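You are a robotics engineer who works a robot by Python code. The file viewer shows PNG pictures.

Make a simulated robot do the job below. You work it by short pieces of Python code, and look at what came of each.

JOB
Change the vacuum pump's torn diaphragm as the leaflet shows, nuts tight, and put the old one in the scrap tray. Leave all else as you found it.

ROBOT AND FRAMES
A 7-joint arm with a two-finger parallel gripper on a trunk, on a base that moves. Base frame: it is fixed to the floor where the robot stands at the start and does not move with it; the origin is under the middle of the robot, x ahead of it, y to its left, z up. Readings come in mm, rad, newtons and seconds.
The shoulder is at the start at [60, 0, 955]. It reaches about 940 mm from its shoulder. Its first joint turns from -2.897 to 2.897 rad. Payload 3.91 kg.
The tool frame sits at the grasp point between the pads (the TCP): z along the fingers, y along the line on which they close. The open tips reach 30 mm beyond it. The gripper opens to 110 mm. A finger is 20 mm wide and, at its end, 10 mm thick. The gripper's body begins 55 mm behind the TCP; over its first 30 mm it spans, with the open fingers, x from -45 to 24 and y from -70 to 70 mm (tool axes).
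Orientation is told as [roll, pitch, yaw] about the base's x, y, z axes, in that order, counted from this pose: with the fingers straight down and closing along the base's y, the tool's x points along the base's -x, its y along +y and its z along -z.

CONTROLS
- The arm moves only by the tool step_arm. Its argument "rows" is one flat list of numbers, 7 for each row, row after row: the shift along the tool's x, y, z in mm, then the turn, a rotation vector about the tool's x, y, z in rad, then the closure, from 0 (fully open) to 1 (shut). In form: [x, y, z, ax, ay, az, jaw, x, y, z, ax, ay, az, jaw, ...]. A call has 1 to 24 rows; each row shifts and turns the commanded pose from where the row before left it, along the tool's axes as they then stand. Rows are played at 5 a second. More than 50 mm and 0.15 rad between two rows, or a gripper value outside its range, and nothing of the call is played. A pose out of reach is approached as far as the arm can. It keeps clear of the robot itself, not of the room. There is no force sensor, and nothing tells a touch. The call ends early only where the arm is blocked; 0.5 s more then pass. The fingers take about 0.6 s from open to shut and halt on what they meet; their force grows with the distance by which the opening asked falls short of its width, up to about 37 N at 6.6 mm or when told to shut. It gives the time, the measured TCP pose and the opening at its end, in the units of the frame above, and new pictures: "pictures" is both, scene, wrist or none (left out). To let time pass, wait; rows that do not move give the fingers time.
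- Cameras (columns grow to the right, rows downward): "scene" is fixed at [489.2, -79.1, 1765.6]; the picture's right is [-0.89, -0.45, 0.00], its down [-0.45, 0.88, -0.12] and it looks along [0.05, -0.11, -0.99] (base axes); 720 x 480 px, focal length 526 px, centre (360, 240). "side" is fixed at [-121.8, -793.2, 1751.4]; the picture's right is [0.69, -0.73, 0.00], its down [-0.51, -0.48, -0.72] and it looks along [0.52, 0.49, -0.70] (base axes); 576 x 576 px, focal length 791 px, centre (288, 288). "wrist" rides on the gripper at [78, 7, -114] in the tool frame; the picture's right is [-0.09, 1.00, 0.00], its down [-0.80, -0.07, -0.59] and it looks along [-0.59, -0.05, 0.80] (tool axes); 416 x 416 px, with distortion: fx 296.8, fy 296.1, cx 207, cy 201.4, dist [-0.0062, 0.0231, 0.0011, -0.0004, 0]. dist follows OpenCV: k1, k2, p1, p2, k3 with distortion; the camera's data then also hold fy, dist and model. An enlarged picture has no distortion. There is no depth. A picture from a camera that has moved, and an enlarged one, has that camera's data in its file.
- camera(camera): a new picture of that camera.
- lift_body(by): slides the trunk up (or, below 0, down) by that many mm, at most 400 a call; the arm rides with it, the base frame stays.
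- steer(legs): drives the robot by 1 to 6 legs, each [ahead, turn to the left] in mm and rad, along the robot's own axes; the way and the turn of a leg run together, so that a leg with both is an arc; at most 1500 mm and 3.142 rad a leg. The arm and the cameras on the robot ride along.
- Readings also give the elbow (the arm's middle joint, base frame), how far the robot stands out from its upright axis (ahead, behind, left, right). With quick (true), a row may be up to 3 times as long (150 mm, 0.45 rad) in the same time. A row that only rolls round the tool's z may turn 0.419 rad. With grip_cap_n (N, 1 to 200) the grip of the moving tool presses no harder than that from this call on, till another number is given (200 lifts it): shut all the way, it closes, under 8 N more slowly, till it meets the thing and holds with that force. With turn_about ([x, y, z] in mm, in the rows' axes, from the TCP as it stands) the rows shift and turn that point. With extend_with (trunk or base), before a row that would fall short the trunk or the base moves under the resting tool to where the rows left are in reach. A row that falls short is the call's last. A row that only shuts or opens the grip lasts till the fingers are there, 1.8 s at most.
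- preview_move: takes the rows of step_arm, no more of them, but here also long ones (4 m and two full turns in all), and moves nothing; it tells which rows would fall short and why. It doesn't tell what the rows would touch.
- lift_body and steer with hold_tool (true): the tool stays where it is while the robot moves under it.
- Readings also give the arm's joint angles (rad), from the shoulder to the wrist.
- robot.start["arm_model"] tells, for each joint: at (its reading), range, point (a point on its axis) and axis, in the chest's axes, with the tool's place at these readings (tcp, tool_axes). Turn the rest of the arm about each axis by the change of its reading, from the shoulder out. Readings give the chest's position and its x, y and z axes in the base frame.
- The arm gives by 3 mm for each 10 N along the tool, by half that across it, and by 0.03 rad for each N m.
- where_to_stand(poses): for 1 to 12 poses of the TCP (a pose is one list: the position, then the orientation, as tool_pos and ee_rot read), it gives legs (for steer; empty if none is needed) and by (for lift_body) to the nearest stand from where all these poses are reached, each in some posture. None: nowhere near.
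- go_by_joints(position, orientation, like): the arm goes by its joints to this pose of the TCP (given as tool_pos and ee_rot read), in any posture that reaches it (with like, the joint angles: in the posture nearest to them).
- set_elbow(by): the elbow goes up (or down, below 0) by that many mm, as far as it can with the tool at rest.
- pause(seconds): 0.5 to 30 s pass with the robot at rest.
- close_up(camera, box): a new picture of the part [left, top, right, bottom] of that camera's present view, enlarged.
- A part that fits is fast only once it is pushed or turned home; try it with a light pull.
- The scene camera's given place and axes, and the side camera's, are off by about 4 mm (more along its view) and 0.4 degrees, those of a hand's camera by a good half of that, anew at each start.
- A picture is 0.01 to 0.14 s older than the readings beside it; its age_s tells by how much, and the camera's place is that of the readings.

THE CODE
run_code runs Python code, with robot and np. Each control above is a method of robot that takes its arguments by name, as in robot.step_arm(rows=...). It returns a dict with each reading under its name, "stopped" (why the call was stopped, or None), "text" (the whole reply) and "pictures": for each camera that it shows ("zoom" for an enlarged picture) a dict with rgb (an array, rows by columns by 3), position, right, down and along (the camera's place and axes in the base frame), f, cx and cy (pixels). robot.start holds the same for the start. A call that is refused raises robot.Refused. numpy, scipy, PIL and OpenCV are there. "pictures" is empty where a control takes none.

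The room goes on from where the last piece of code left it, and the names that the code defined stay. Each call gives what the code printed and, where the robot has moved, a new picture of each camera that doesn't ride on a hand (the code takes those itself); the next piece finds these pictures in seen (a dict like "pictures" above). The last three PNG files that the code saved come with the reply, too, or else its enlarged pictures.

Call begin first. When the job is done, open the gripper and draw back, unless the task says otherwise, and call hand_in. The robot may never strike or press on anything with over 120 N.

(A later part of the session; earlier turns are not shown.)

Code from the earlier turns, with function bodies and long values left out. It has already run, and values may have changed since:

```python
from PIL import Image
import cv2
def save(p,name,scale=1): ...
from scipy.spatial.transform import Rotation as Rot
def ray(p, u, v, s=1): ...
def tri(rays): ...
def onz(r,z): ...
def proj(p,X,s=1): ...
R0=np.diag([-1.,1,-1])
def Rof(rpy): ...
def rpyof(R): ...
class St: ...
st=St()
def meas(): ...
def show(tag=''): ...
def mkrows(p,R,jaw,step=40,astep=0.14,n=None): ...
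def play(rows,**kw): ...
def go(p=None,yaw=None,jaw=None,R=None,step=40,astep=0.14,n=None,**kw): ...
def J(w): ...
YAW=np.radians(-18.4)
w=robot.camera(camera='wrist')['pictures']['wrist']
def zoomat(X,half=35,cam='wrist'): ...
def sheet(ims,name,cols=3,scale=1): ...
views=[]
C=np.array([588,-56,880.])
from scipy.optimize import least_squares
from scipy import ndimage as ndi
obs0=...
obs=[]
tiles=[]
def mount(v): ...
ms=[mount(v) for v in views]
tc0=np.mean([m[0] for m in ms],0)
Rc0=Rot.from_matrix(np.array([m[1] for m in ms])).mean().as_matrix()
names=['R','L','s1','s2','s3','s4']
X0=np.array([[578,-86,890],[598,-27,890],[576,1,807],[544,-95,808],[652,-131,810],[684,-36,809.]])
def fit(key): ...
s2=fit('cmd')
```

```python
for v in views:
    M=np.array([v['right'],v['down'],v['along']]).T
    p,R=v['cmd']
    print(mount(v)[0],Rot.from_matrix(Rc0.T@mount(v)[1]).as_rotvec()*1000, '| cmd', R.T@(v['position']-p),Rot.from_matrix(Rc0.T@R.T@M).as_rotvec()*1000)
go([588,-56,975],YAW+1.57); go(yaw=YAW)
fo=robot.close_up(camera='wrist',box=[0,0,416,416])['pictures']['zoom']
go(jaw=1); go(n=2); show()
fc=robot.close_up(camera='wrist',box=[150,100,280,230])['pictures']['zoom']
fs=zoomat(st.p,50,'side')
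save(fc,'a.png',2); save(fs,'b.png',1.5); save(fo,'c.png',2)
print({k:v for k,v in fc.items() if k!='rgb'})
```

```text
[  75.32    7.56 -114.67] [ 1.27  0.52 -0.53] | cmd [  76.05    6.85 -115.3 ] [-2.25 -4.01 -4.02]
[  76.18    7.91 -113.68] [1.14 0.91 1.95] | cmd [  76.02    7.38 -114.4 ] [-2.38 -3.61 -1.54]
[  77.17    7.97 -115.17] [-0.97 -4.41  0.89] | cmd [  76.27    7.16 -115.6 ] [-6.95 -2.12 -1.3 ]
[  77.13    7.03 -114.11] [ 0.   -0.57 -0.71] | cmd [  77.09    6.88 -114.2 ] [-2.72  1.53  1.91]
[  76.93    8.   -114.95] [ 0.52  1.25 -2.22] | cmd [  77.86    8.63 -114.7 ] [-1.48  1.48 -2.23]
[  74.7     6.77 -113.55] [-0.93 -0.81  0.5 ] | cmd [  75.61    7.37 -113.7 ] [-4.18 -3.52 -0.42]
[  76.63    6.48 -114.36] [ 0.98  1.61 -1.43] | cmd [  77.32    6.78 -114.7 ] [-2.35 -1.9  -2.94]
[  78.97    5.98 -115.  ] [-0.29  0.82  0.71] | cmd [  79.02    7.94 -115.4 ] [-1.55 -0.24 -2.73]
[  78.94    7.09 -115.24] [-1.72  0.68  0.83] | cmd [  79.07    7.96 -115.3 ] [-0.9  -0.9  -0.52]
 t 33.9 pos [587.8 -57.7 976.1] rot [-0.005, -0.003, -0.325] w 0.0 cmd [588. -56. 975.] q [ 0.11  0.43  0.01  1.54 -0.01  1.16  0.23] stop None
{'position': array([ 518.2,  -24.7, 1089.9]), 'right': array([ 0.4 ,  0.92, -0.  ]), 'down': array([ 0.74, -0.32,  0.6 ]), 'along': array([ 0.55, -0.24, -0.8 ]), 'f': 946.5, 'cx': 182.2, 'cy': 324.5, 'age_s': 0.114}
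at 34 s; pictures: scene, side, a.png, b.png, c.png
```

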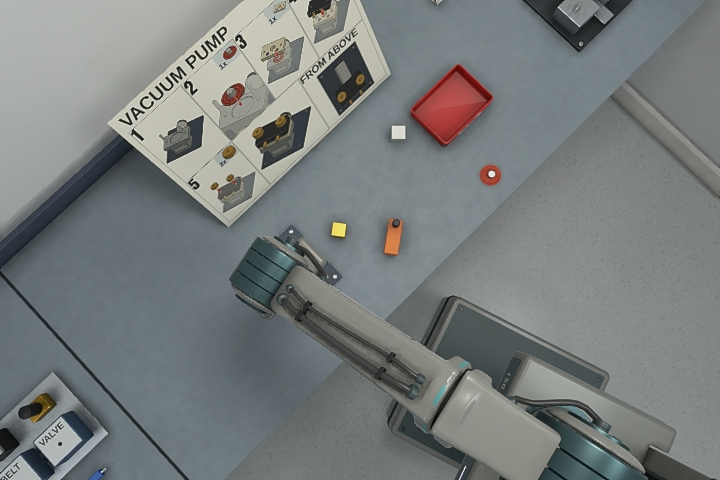

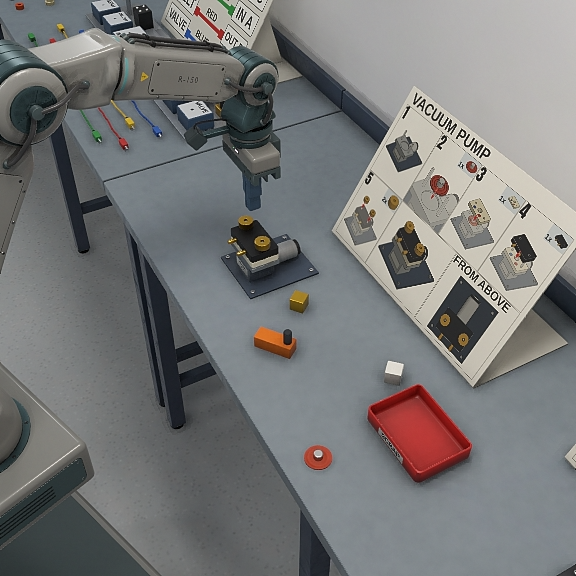

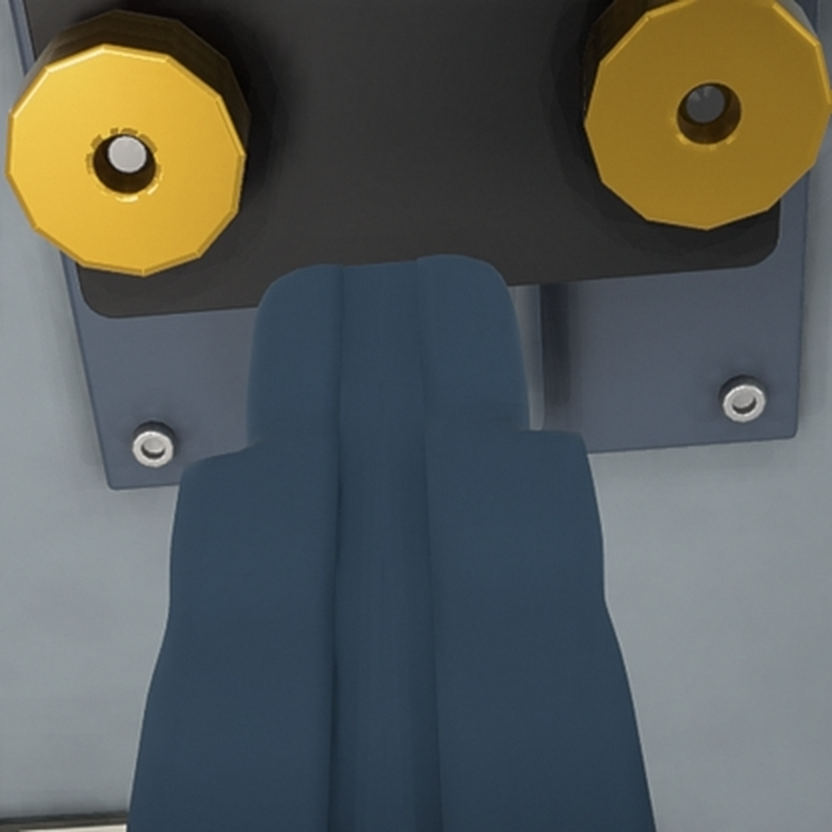

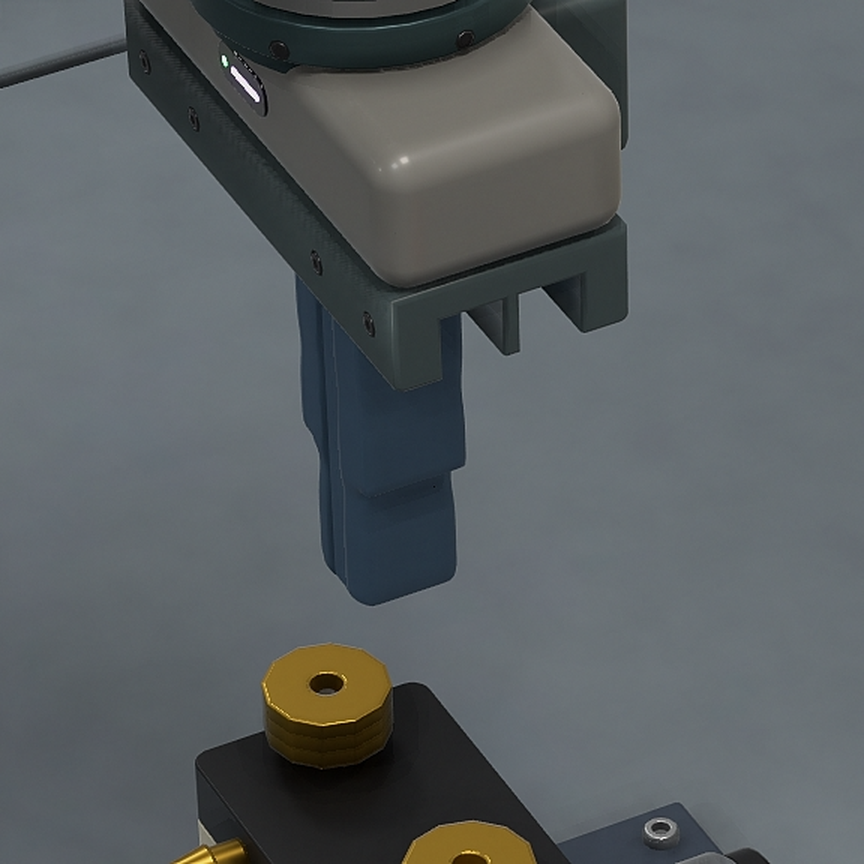

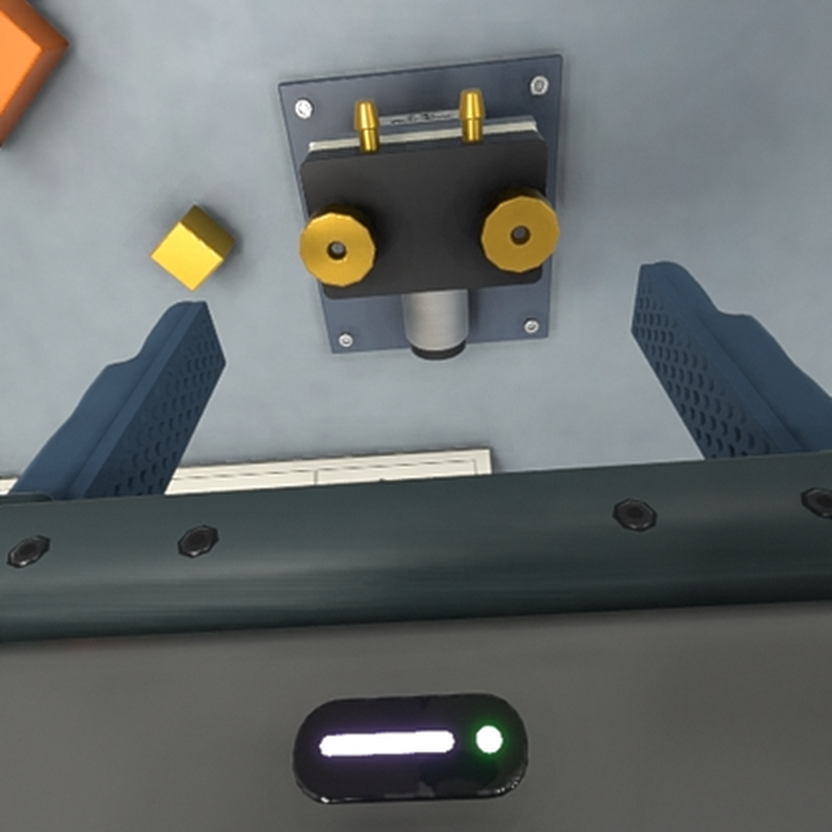

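```python
tc=tc0+s2.x[:3]; Rc=Rc0@Rot.from_rotvec(s2.x[3:6]).as_matrix()
def cal(z,pose=None):
    p,R=pose if pose is not None else z['cmd']
    M=R@Rc; o=dict(z); o['position']=p+R@tc; o['right'],o['down'],o['along']=M.T; return o
I=(np.zeros(3),np.eye(3))
def onplane(r,ax,val):
    o,d=r; return o+d*(val-o[ax])/d[ax]
F=cal(fo,I)
for uv,y in [((206,302),-55),((226,362),-55),((640,265),55),((632,330),55)]:
    print(onplane(ray(F,*uv,2),1,y), onplane(ray(F,*uv,2),2,30))
F=cal(fc,I); print('closed tip mid',onplane(ray(F,379,262,2),2,30),onplane(ray(F,379,262,2),0,10))
print([onplane(ray(F,*uv,2),0,10) for uv in [(250,400),(527,380),(180,480),(590,450)]])
go(jaw=0); go(n=2)
# zoom pictures of both nuts
XS=s2.x[6:].reshape(-1,3); SR,SL=XS[0],XS[1]
z1=zoomat(SR,36); z2=zoomat(SL,36)
sheet([z1,z2],'a.png',2,1.5)
S=robot.close_up(camera='side',box=[215,205,295,285])['pictures']['zoom']; save(S,'b.png',2)
```

```text
[  9.88 -55.    23.84] [  6.97 -57.7   30.  ]
[ -8.64 -55.    23.98] [-12.29 -57.63  30.  ]
[10.66 55.   23.7 ] [ 7.71 57.25 30.  ]
[-7.06 55.   22.54] [-11.54  57.69  30.  ]
closed tip mid [ 7.65 -0.09 30.  ] [10.    0.1  24.98]
[array([10.  , -9.12,  4.05]), array([10.  , 10.57,  3.92]), array([ 10.  , -13.29,  -6.19]), array([10. , 14.1, -6.2])]
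at 35 s; pictures: scene, side, a.png, b.png
```

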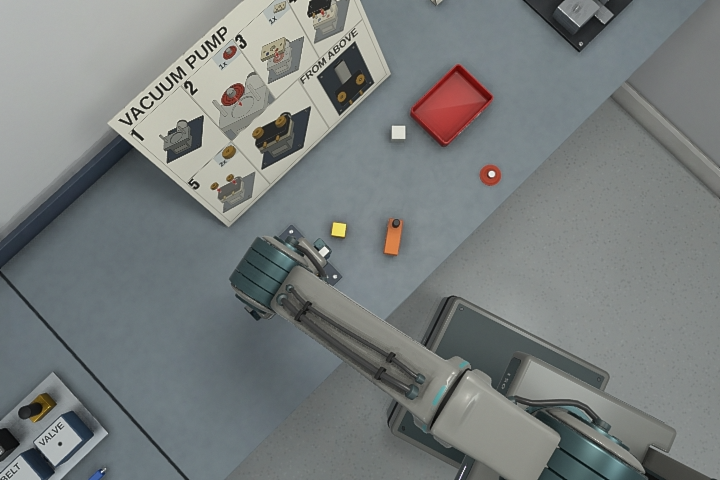

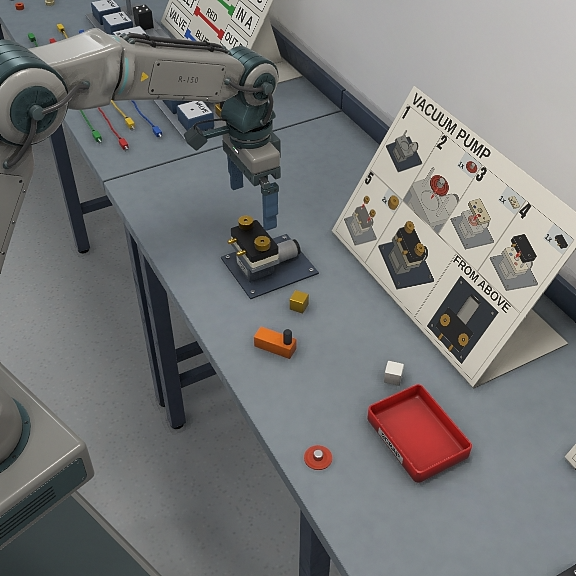

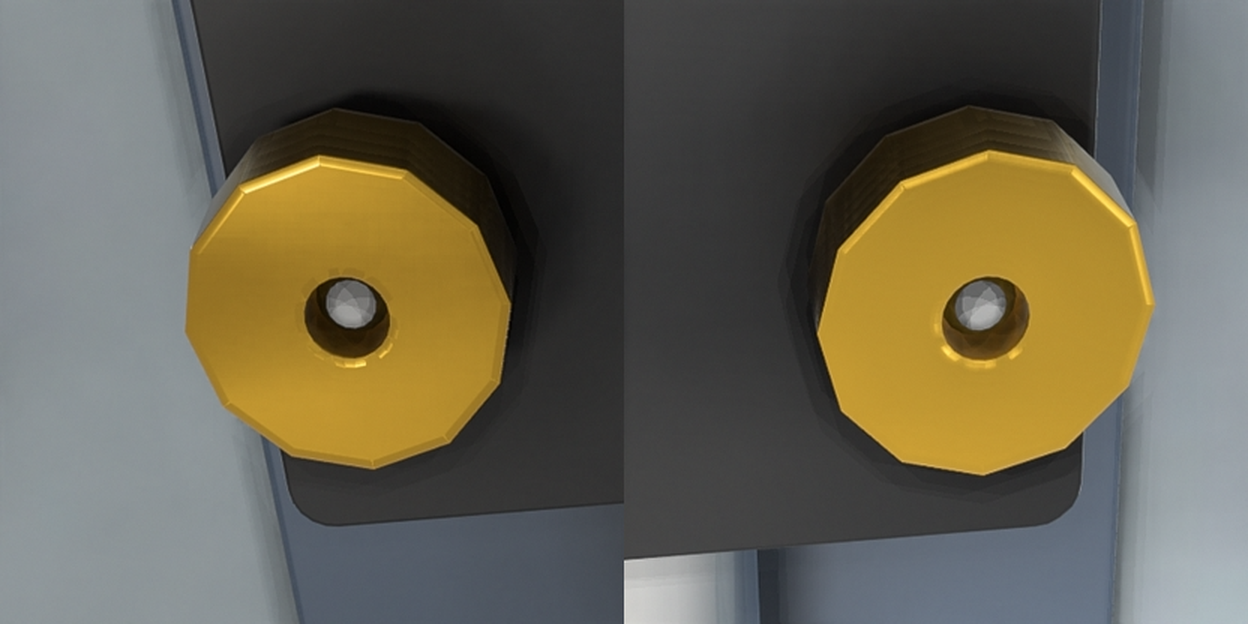

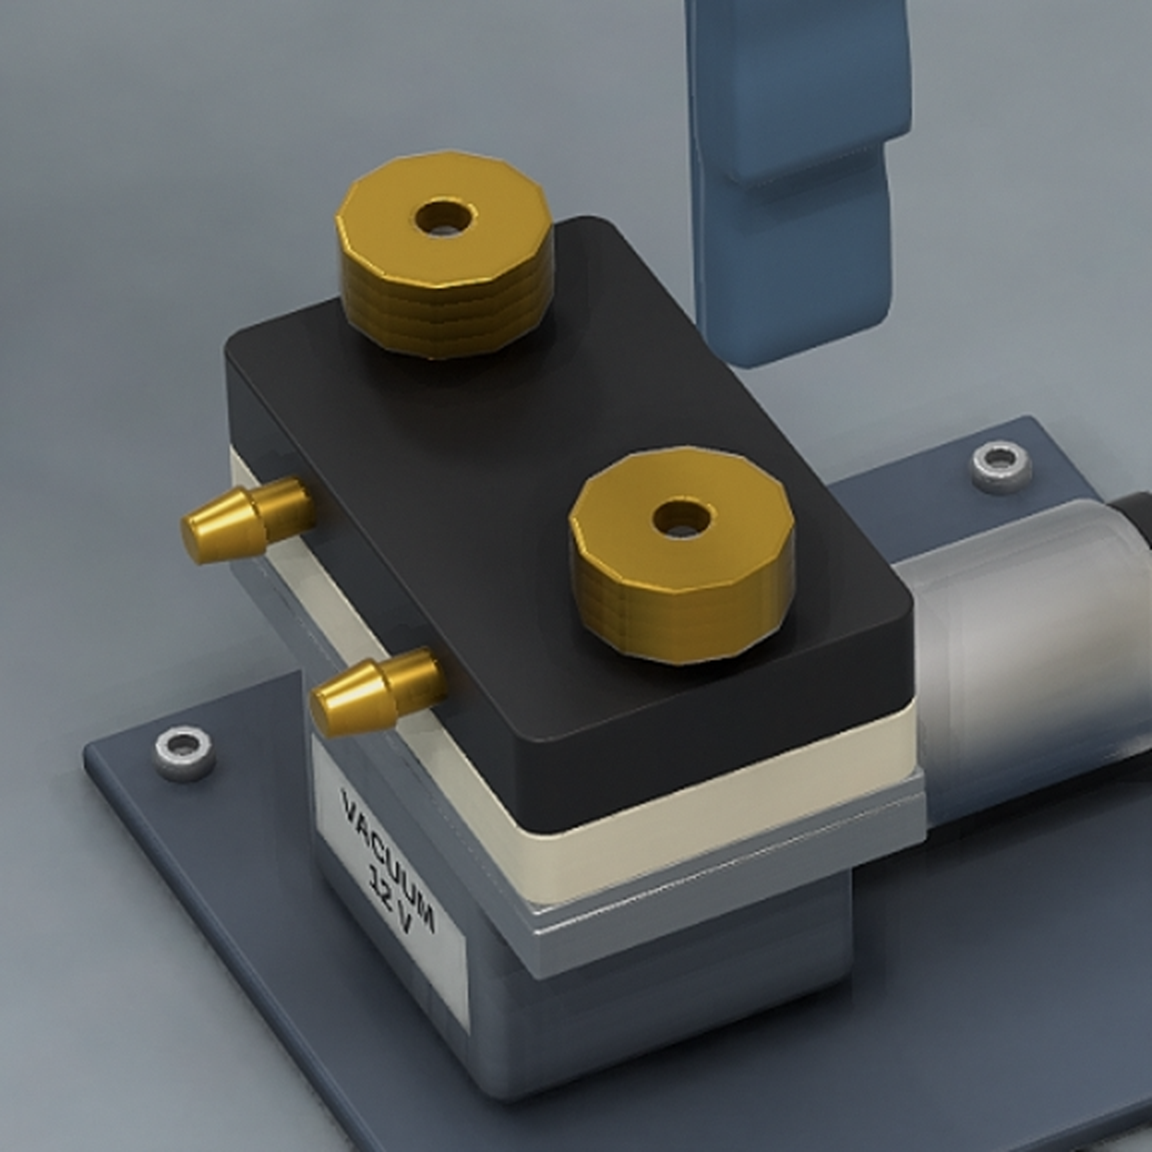

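```python
def zon(r,xy):
    o,d=r; t=((np.array(xy[:2])-o[:2])@d[:2])/(d[:2]@d[:2]); X=o+t*d; return X,np.linalg.norm(X[:2]-xy[:2])
print('nutR top',zon(ray(cal(z1),347,317,1.5),SR),'nutL top',zon(ray(cal(z2),986-624,318,1.5),SL))
print('studs',zon(ray(cal(z1),351,303,1.5),SR),zon(ray(cal(z2),981-624,305,1.5),SL))
NT=897.5
for n,X,uv in [('R',np.r_[SR[:2],NT],(683,517)),('L',np.r_[SL[:2],NT],(444,217)),('s1',XS[2],(184,743)),('s4',XS[5],(1000,459))]:
    print(n,proj(S,X,2)-uv)
print(S['f']*2/np.linalg.norm(SR-S['position']),'px/mm')
pc=(SR+SL)/2; ey=(SL-SR); print('spacing',np.linalg.norm(ey[:2])); ey[2]=0; ey/=np.linalg.norm(ey); ex=np.cross(ey,[0,0,1]); YAW=np.arctan2(ex[1],ex[0]); print(pc,np.degrees(YAW))
# finger corners predicted
for zz in (24,30):
  for c in [(10,-65,zz),(-10,-65,zz),(10,-55,zz)]:
    print(c,proj(S,st.p+st.R@np.array(c),2))
```

```text
nutR top (array([580.36, -83.29, 896.65]), np.float64(0.9206295574730134)) nutL top (array([599.28, -24.27, 897.83]), np.float64(0.7723628267139594))
studs (array([580.37, -83.28, 893.8 ]), np.float64(0.9319065104391724)) (array([599.28, -24.28, 895.09]), np.float64(0.7646422015567496))
R [ 81.55 -46.18]
L [ 80.98 -47.32]
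s1 [ 75.22 -49.99]
s4 [ 84.07 -37.13]
8.662250816330625 px/mm
spacing 62.09098776064785
[589.52 -54.51 894.08] -18.367322291649373
(10, -65, 24) [816.11 317.84]
(-10, -65, 24) [977.68 262.68]
(10, -55, 24) [774.34 266.35]
(10, -65, 30) [816.9  359.95]
(-10, -65, 30) [977.92 304.75]
(10, -55, 30) [775.27 308.43]
at 35 s; pictures: none, as the robot has not moved
```

```python
def yellow(rgb):
    f=rgb.astype(float); return (f[...,0]>f[...,2]*1.8+8)&(f[...,1]>f[...,2]*1.4+4)&(f[...,1]>0.55*f[...,0])
def fixedzoom(box,cam='wrist'):
    z=robot.close_up(camera=cam,box=list(box))['pictures']['zoom']; z['cmd']=(st.p.copy(),st.R.copy()); z['meas']=meas(); return z
go([pc[0],pc[1],940],YAW,jaw=1); go(n=2)
go([pc[0],pc[1],920],step=10)
zs=[]
for z in [920,918,916,915,914,913,912,911,910,909]:
    go([pc[0],pc[1],z],n=1); st.r=robot.pause(seconds=0.5)
    Z=fixedzoom([90,100,190,200]); zs.append(Z)
    if len(zs)>1:
        a=cv2.cvtColor(zs[-2]['rgb'],cv2.COLOR_RGB2GRAY).astype(np.float32); b=cv2.cvtColor(Z['rgb'],cv2.COLOR_RGB2GRAY).astype(np.float32)
    m=ndi.binary_fill_holes(ndi.binary_opening(yellow(Z['rgb']),iterations=2)); l,n=ndi.label(m); k=np.argmax(np.bincount(l.ravel())[1:])+1
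    v,u=ndi.center_of_mass(l==k); X,_=zon(ray(cal(Z),u,v),SR); Z['zz']=X[2]
    print(z,st.r['tool_pos'],round(X[2],2),round(u,1),round(v,1))
    if Z['zz']<zs[0]['zz']-1.2: break
save(zoomat(st.p-[0,0,25],30,'side'),'b.png',1.5)
go([pc[0],pc[1],930],step=10); sheet([zs[0],zs[-1]],'a.png',2)
```

```text
920 [590.6, -57.7, 919.7] 891.35 269.6 248.1
918 [590.5, -55.8, 918.7] 890.73 266.7 252.7
916 [591.0, -55.2, 915.4] 890.91 263.5 260.8
915 [590.2, -56.2, 916.6] 891.0 261.7 264.8
914 [591.0, -53.8, 912.8] 892.69 255.3 274.3
913 [590.5, -55.8, 913.6] 891.13 258.1 272.8
912 [590.5, -55.8, 913.6] 890.14 258.2 272.8
at 45 s; pictures: scene, side, b.png, a.png
```

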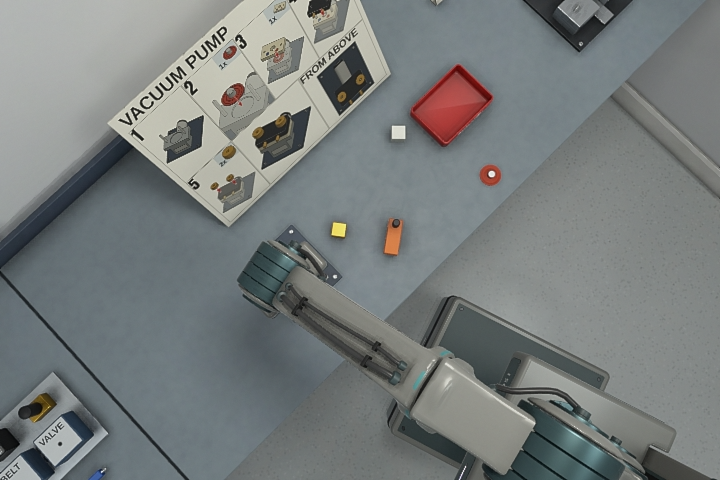

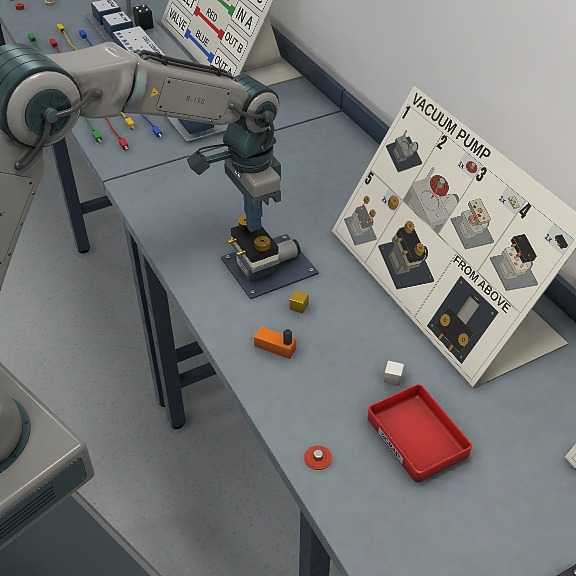

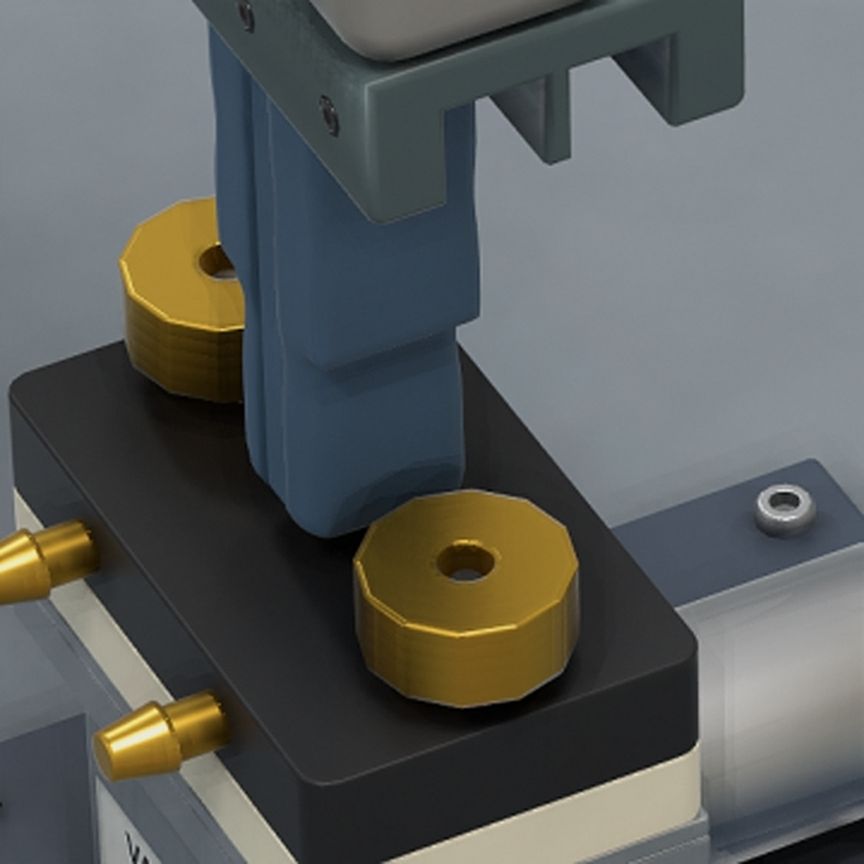

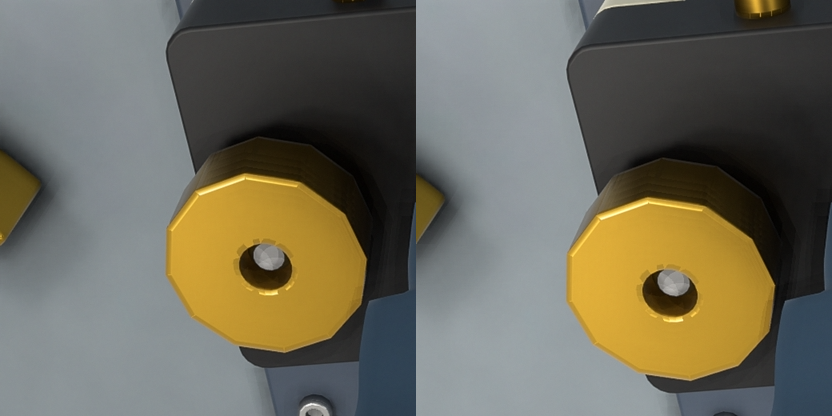

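```python
def track(a,b,uv,h=40):
    A=cv2.cvtColor(a['rgb'],cv2.COLOR_RGB2GRAY);B=cv2.cvtColor(b['rgb'],cv2.COLOR_RGB2GRAY)
    t=cv2.getRectSubPix(A,(2*h+1,2*h+1),tuple(map(float,uv))); m=cv2.matchTemplate(B,t,cv2.TM_CCOEFF_NORMED)
    _,mx,_,(x,y)=cv2.minMaxLoc(m)
    def pk(a,b,c): return 0.5*(a-c)/(a-2*b+c)
    try: return np.array([x+h+pk(*m[y,x-1:x+2]),y+h+pk(*m[y-1:y+2,x])])
    except Exception: return np.array([x+h,y+h],float)
for Z in zs:
    uv=track(zs[0],Z,(265,266)); print(Z['cmd'][0][2],uv,zon(ray(cal(Z),*uv),SR))
print()
zs2=[]
for z in [920,917,915,914,913,912,911,910,909,912,914,916,920]:
    go([pc[0],pc[1],z],n=1); st.r=robot.pause(seconds=0.5)
    Z=fixedzoom([90,100,190,200]); zs2.append(Z)
    uv=track(zs[0],Z,(265,266)); print(z,st.r['tool_pos'],uv,zon(ray(cal(Z),*uv),SR))
go([pc[0],pc[1],945],step=20);
```

```text
920.0 [265. 266.] (array([580.24, -83.45, 896.04]), np.float64(0.7224233805364271))
918.0 [262.31 270.86] (array([580.14, -83.55, 895.38]), np.float64(0.5754867285002927))
916.0 [259.2 279.2] (array([580.09, -83.61, 895.53]), np.float64(0.5056594654608314))
915.0 [257.24 283.55] (array([580.04, -83.66, 895.65]), np.float64(0.42965839274532047))
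914.0 [250.89 293.33] (array([579.77, -83.94, 897.27]), np.float64(0.03764053523155145))
913.0 [253.44 292.1 ] (array([579.94, -83.76, 895.82]), np.float64(0.2889657711737637))
912.0 [253.38 292.18] (array([579.94, -83.76, 894.85]), np.float64(0.28523591065976756))

920 [589.0, -55.2, 922.4] [264.54 271.02] (array([580.33, -83.36, 897.26]), np.float64(0.8477060884064888))
917 [589.7, -56.3, 918.8] [264.9 277.6] (array([580.52, -83.15, 895.77]), np.float64(1.1250872495313515))
915 [589.0, -56.0, 915.6] [260.62 288.56] (array([580.43, -83.24, 896.55]), np.float64(1.0031615120045796))
914 [588.9, -55.3, 914.9] [258.75 292.94] (array([580.39, -83.29, 896.65]), np.float64(0.9362435129629159))
913 [588.9, -54.9, 913.6] [256.82 297.39] (array([580.34, -83.34, 896.76]), np.float64(0.8664532100231251))
912 [589.2, -55.6, 912.0] [254.92 302.05] (array([580.3 , -83.39, 896.9 ]), np.float64(0.8078507369896627))
911 [589.2, -55.6, 912.0] [254.86 301.84] (array([580.29, -83.4 , 895.86]), np.float64(0.7945928459863721))
910 [590.1, -56.2, 912.1] [252.86 306.61] (array([580.25, -83.44, 896.01]), np.float64(0.7290731587337952))
909 [589.7, -56.1, 909.9] [250.8  311.39] (array([580.2 , -83.5 , 896.16]), np.float64(0.6577320091097322))
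912 [589.5, -55.9, 912.6] [249.5  304.12] (array([579.92, -83.78, 897.7 ]), np.float64(0.25768278048782567))
914 [590.2, -54.5, 915.3] [256.03 290.62] (array([580.12, -83.58, 896.32]), np.float64(0.5390088859701444))
916 [589.2, -54.6, 916.6] [253.31 287.82] (array([579.83, -83.88, 897.89]), np.float64(0.12216086366866012))
920 [589.4, -54.6, 920.0] [257.75 272.05] (array([579.79, -83.92, 897.99]), np.float64(0.0745123893624444))
at 59 s; pictures: scene, side, 142_zoom.png, 145_zoom.png, 148_zoom.png
```

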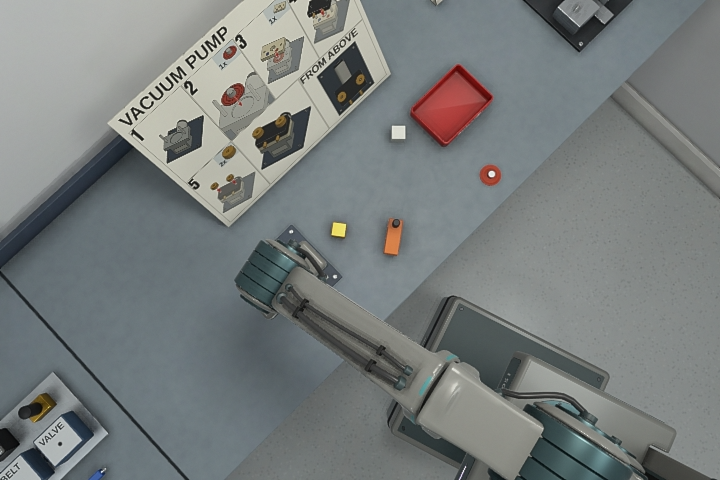

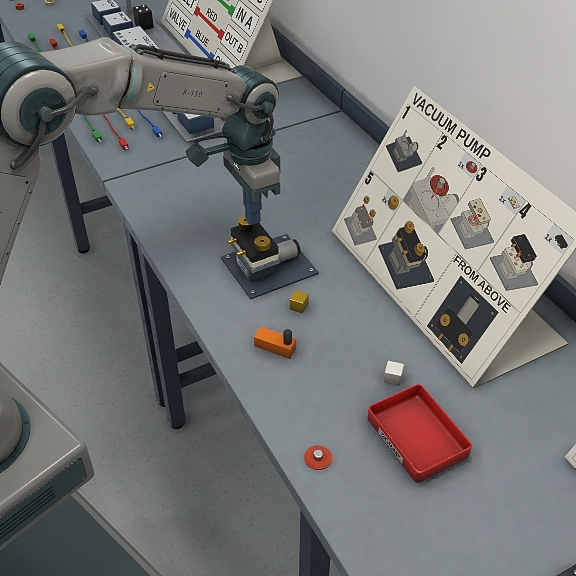

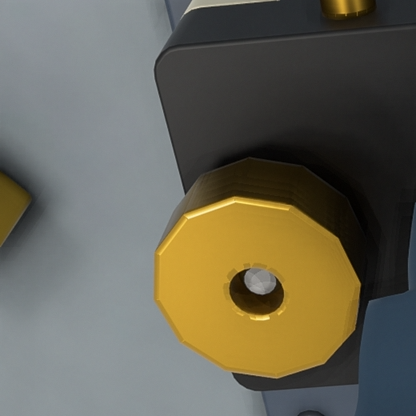

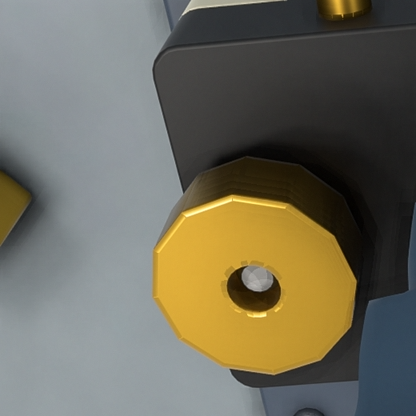

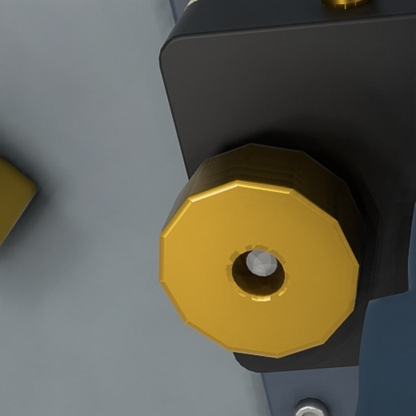

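```python
go([pc[0],pc[1],915],step=15)
for z in [911,909,907.5,906,904.5,903]:
    go([pc[0],pc[1],z],n=1); st.r=robot.pause(seconds=0.5)
    Z=fixedzoom([90,100,190,200]); zs2.append(Z)
    uv=track(zs[0],Z,(265,266)); X,e=zon(ray(cal(Z),*uv),SR); print(z,st.r['tool_pos'],uv,X,e)
    if X[2]<894: break
save(zoomat(st.p-[0,0,25],30,'side'),'b.png',1.5)
go([pc[0],pc[1],945],step=20);
```

```text
911 [589.7, -56.3, 912.1] [258.84 307.17] [580.72 -82.93 896.76] 1.4336386122296276
909 [590.5, -56.1, 909.5] [248.56 311.55] [580.03 -83.68 896.34] 0.4084734023385166
907.5 [589.7, -55.6, 909.0] [246.53 316.26] [579.98 -83.72 895.95] 0.34109696111433685
906 [590.9, -54.9, 908.4] [246.22 317.22] [579.98 -83.73 894.67] 0.3384092692102253
904.5 [590.9, -54.9, 908.4] [246.23 317.36] [579.98 -83.72 893.2 ] 0.3446669745977264
at 65 s; pictures: scene, side, b.png
```

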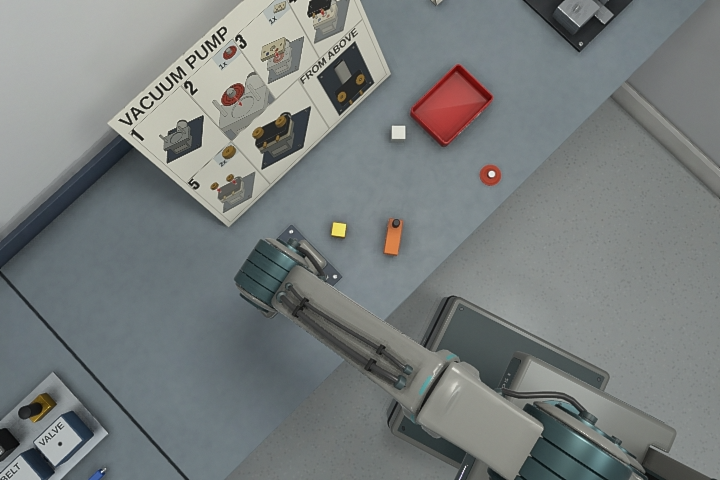

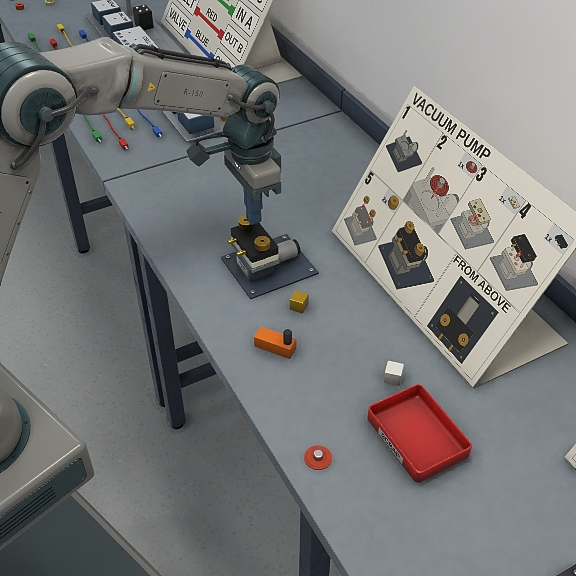

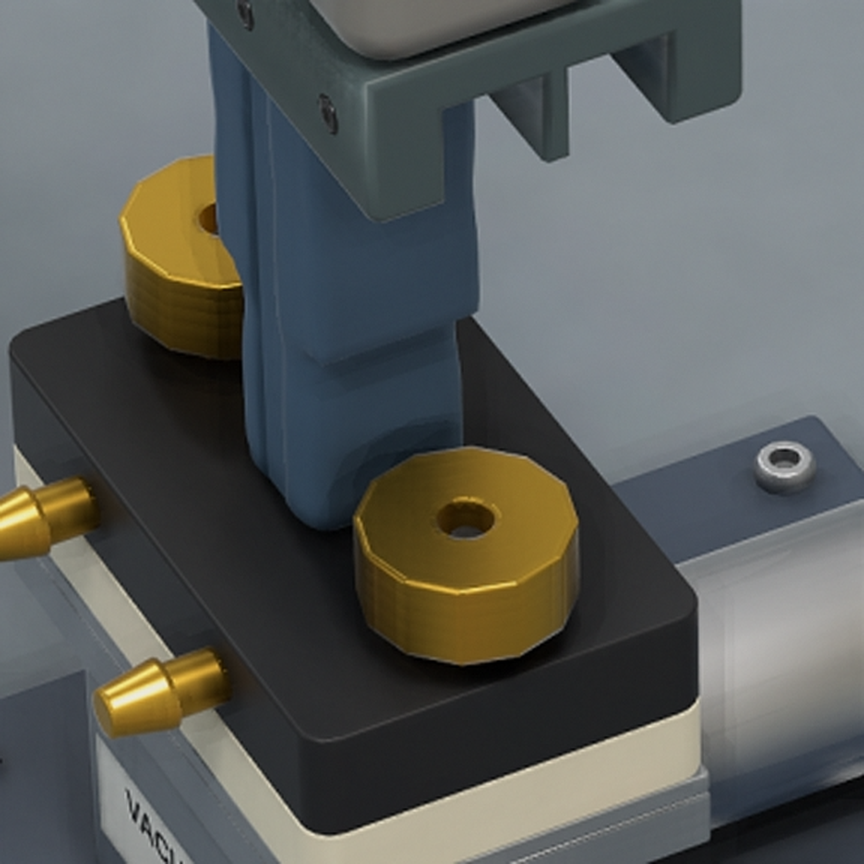

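```python
TIP=24.0; HT=884.3; NT=896.5
def fit12(z,uvs,s,zz):
    P=np.array([onz(ray(cal(z),u,v,s),zz) for u,v in uvs]); c=P.mean(0); d=P-c
    a=np.arctan2(d[:,1],d[:,0]); ph=np.angle(np.exp(12j*a).mean())/12
    return c,np.hypot(d[:,0],d[:,1]).mean(),ph
vR=[(321,156),(407,172),(478,227),(511,303),(502,381),(451,443),(374,469),(293,455),(225,404),(186,329),(191,248),(241,189)]
vL=[(u-624,v) for u,v in [(989,152),(1074,169),(1137,224),(1154,305),(1131,385),(1067,449),(984,474),(901,461),(841,411),(817,333),(838,250),(902,184)]]
fR=fit12(z1,vR,1.5,NT); fL=fit12(z2,vL,1.5,NT); print(fR,np.degrees(fR[2]),fL,np.degrees(fL[2]))
# yaw (continuous) bookkeeping
st.yaw=YAW
def turn(yaw,dz=0,jaw=None,astep=0.4,p=None,**kw):
    if jaw is None: jaw=st.jaw
    d=yaw-st.yaw; n=max(1,int(np.ceil(abs(d)/astep)))
    r=play([[0,0,-dz/n,0,0,-d/n,jaw]]*n,**kw); st.yaw=yaw; return r
def grip(jaw,**kw):
    r=play([[0,0,0,0,0,0,jaw]],**kw); r=play([[0,0,0,0,0,0,jaw]]); return r
flatR=fR[2]+np.radians(15); flatL=fL[2]+np.radians(15)
def near(flat,y): s=np.radians(30); return flat+s*np.round((y-flat)/s)
grip(J(40))
go([SR[0],SR[1],945]); y0=near(flatR,YAW-2.3); turn(y0); 
go([SR[0],SR[1],925],step=20); show()
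a=fixedzoom([130,70,290,230]); 
go([SR[0],SR[1],910],step=10); show()
b=fixedzoom([130,70,290,230]); sheet([a,b],'a.png',2,1.5); save(zoomat(st.p-[0,0,25],35,'side'),'b.png',1.5)
```

```text
(array([580.51, -83.24, 896.5 ]), np.float64(12.951247533535179), np.float64(0.2033079754489051)) 11.648688934571622 (array([599.96, -24.3 , 896.5 ]), np.float64(12.997581970177784), np.float64(0.20671564901293293)) 11.843934247748718
 t 68.9 pos [579.1 -85.8 924.3] rot [0.002, -0.002, -2.676] w 39.9 cmd [579.74 -83.97 925.  ] q [-0.17  0.51 -0.45  1.64  0.24  1.05  2.32] stop None
 t 69.6 pos [579.3 -84.2 909.7] rot [0.002, -0.002, -2.676] w 39.9 cmd [579.74 -83.97 910.  ] q [-0.16  0.52 -0.45  1.66  0.26  1.02  2.31] stop None
at 70 s; pictures: scene, side, a.png, b.png
```

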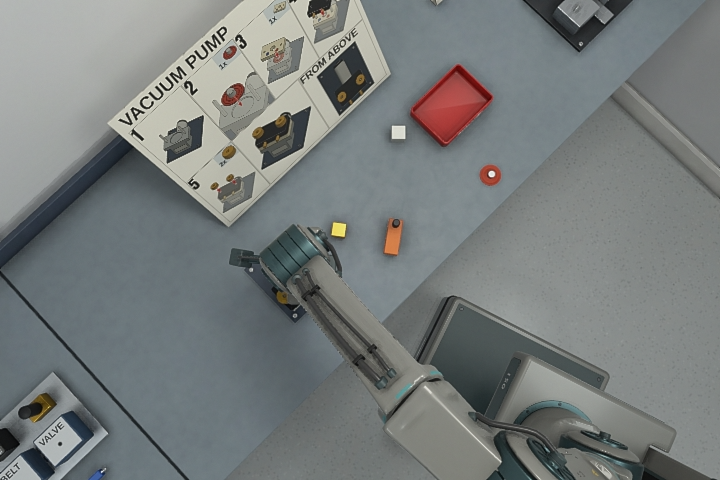

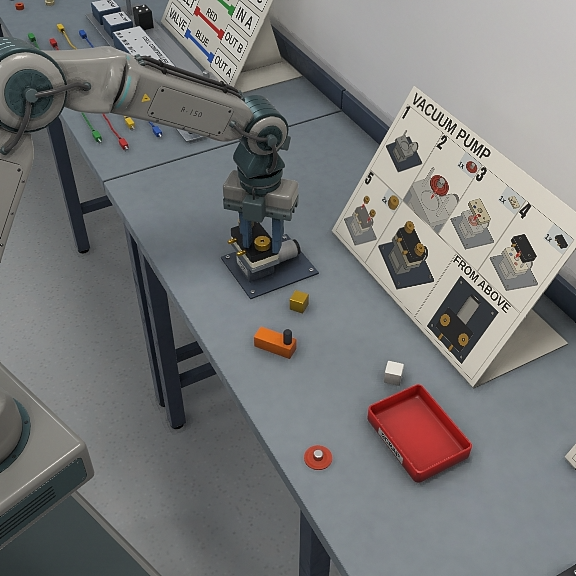

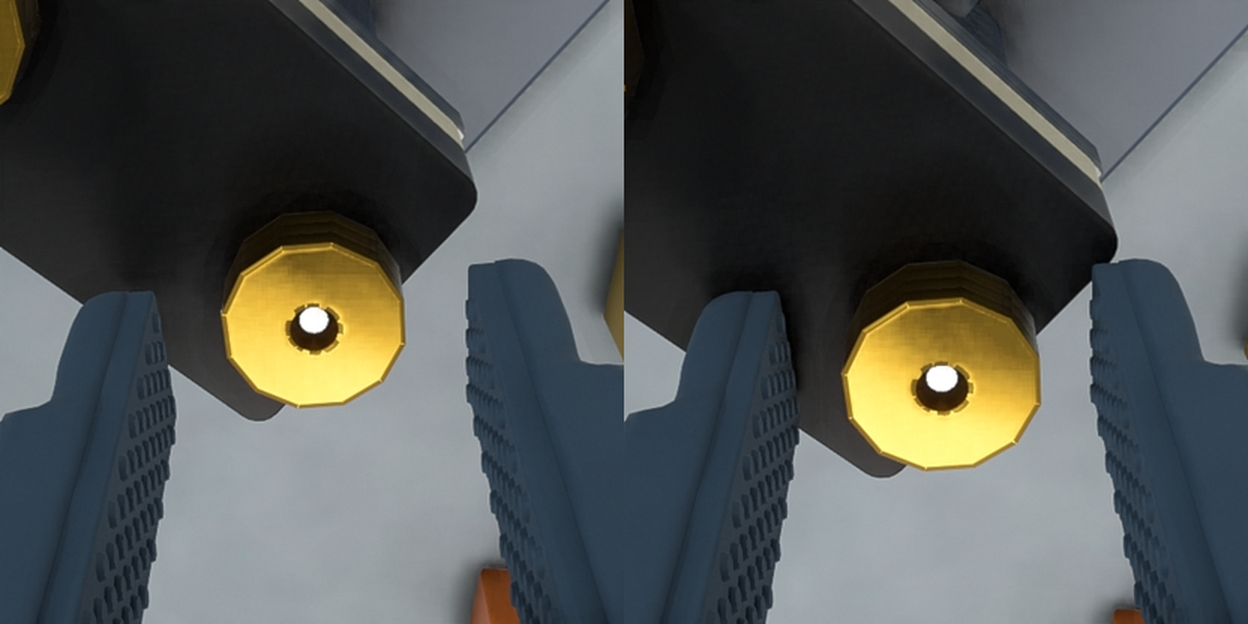

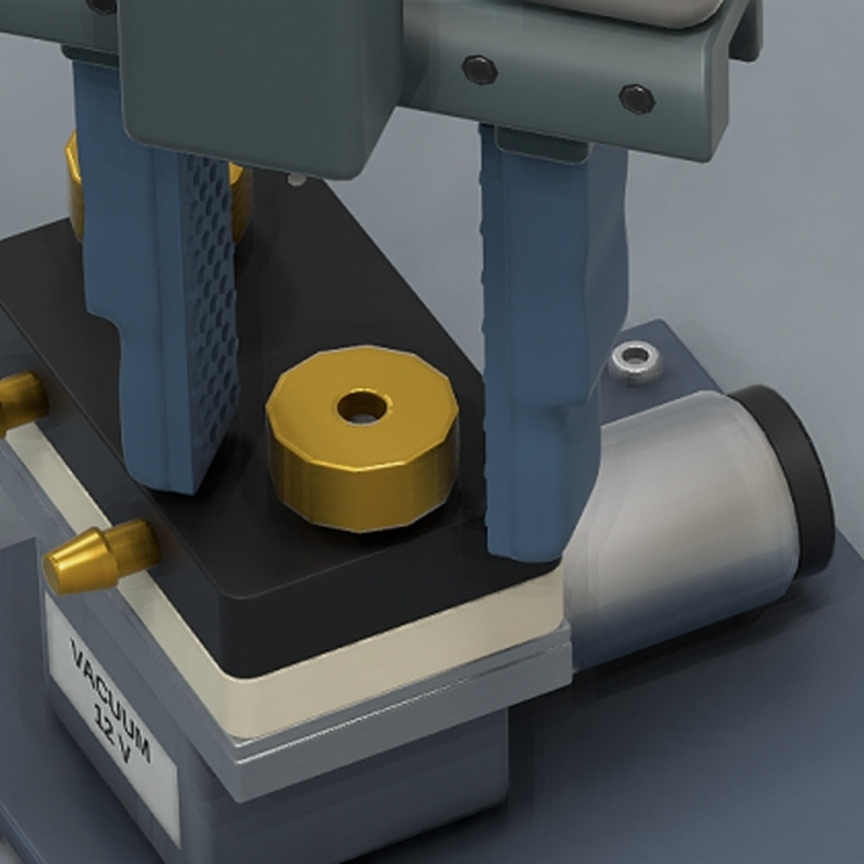

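```python
grip(1); show()
a=fixedzoom([130,70,290,230])
turn(st.yaw+np.radians(60),astep=0.1); show()
b=fixedzoom([130,70,290,230]); sheet([a,b],'a.png',2,1.5); save(zoomat(st.p-[0,0,25],35,'side'),'b.png',1.5)
```

```text
t 70.4 pos [579.3 -84.3 909.9] rot [0.002, -0.001, -2.676] w 24.2 cmd [579.74 -83.97 910.  ] q [-0.17  0.52 -0.45  1.66  0.26  1.02  2.31] stop None
 t 73.0 pos [579.3 -84.4 910. ] rot [0.002, 0.0, -1.628] w 24.2 cmd [579.74 -83.97 910.  ] q [-0.    0.5  -0.22  1.66  0.12  1.    1.37] stop None
at 73 s; pictures: scene, side, a.png, b.png
```

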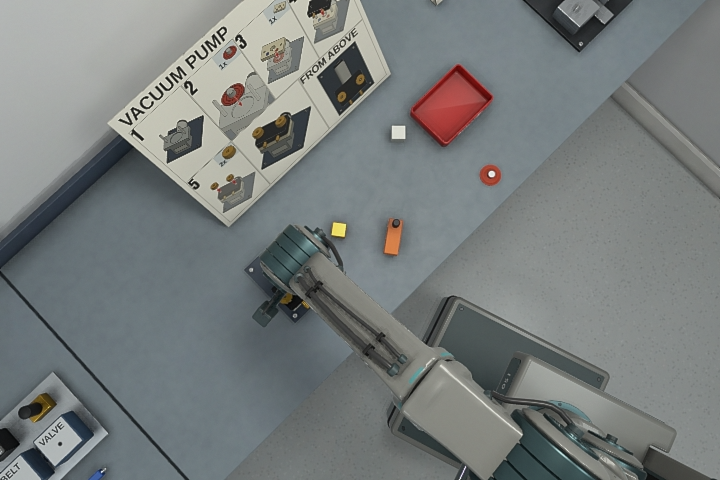

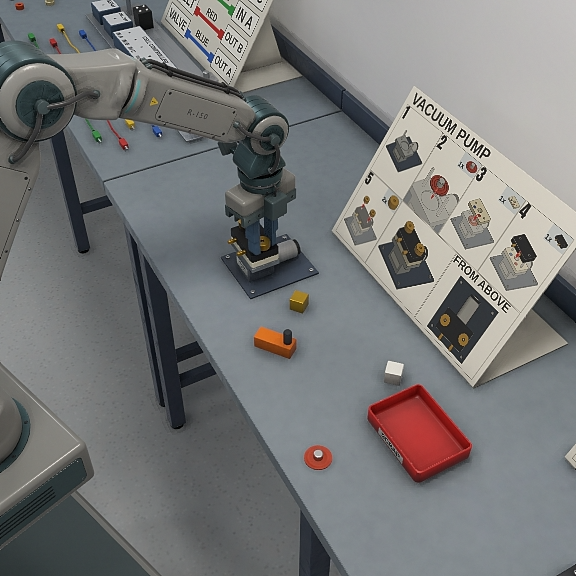

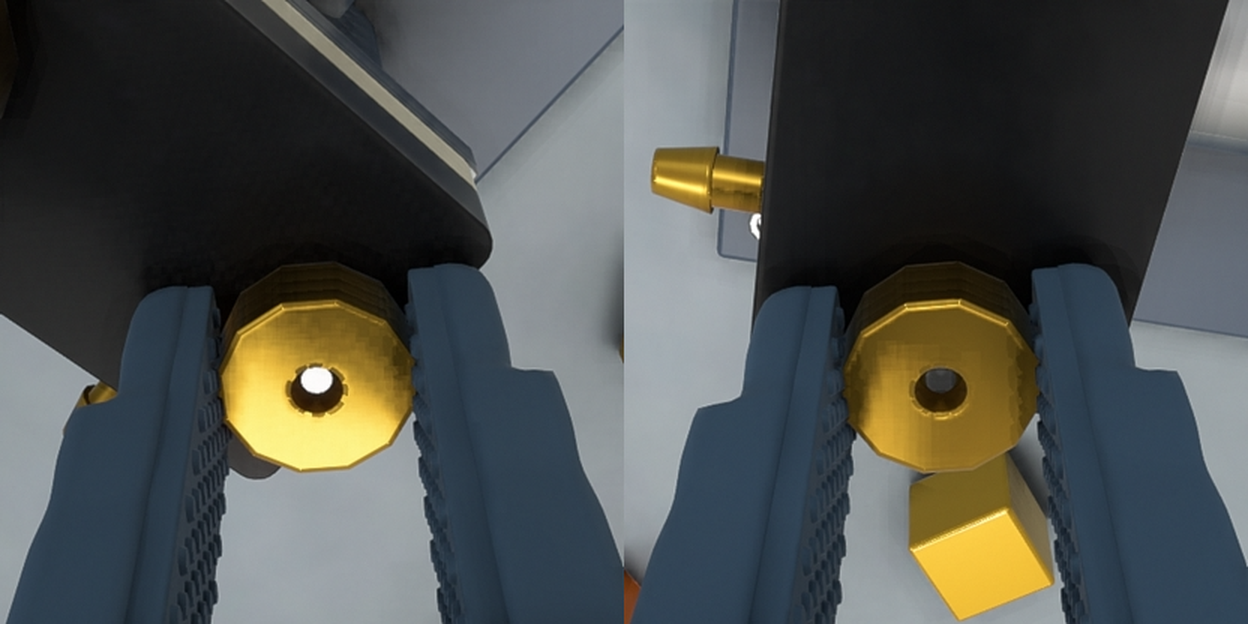

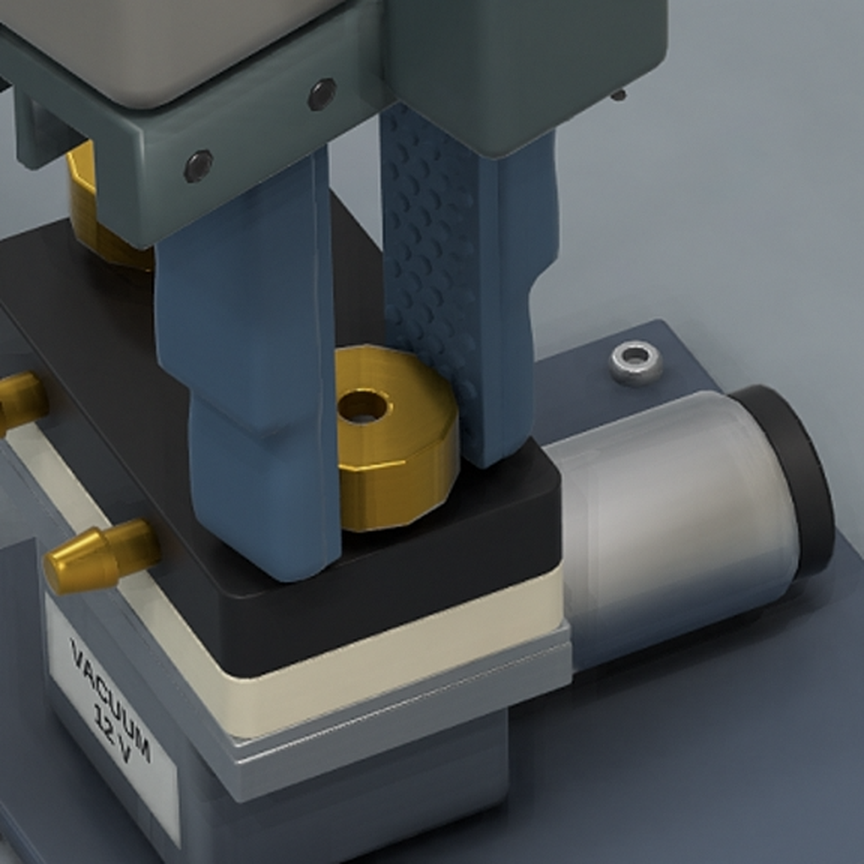

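```python
SB=[232,205,292,265]
def sidez():
    z=robot.close_up(camera='side',box=SB)['pictures']['zoom']; return z
turn(y0+np.radians(300),dz=0.8,astep=0.25); show()
grip(J(38)); turn(y0); show()
sd=[sidez()]
save(sd[0],'a.png',1.5)
# reference from the start
print(S['f'],S['cx'],S['cy'],sd[0]['f'],sd[0]['cx'],sd[0]['cy'])
```

```text
t 76.8 pos [579.7 -83.9 911.1] rot [0.002, 0.0, 2.559] w 24.2 cmd [579.74 -83.97 910.8 ] q [ 0.66  0.58  0.7   1.65 -0.41  1.06 -2.39] stop None
 t 80.9 pos [579.9 -84.6 910.2] rot [-0.001, 0.0, -2.683] w 38.5 cmd [579.74 -83.97 910.8 ] q [-0.17  0.53 -0.46  1.65  0.26  1.02  2.31] stop None
5697.2 525.6 597.6 7596.2 537.6 796.8
at 81 s; pictures: scene, side, a.png
```

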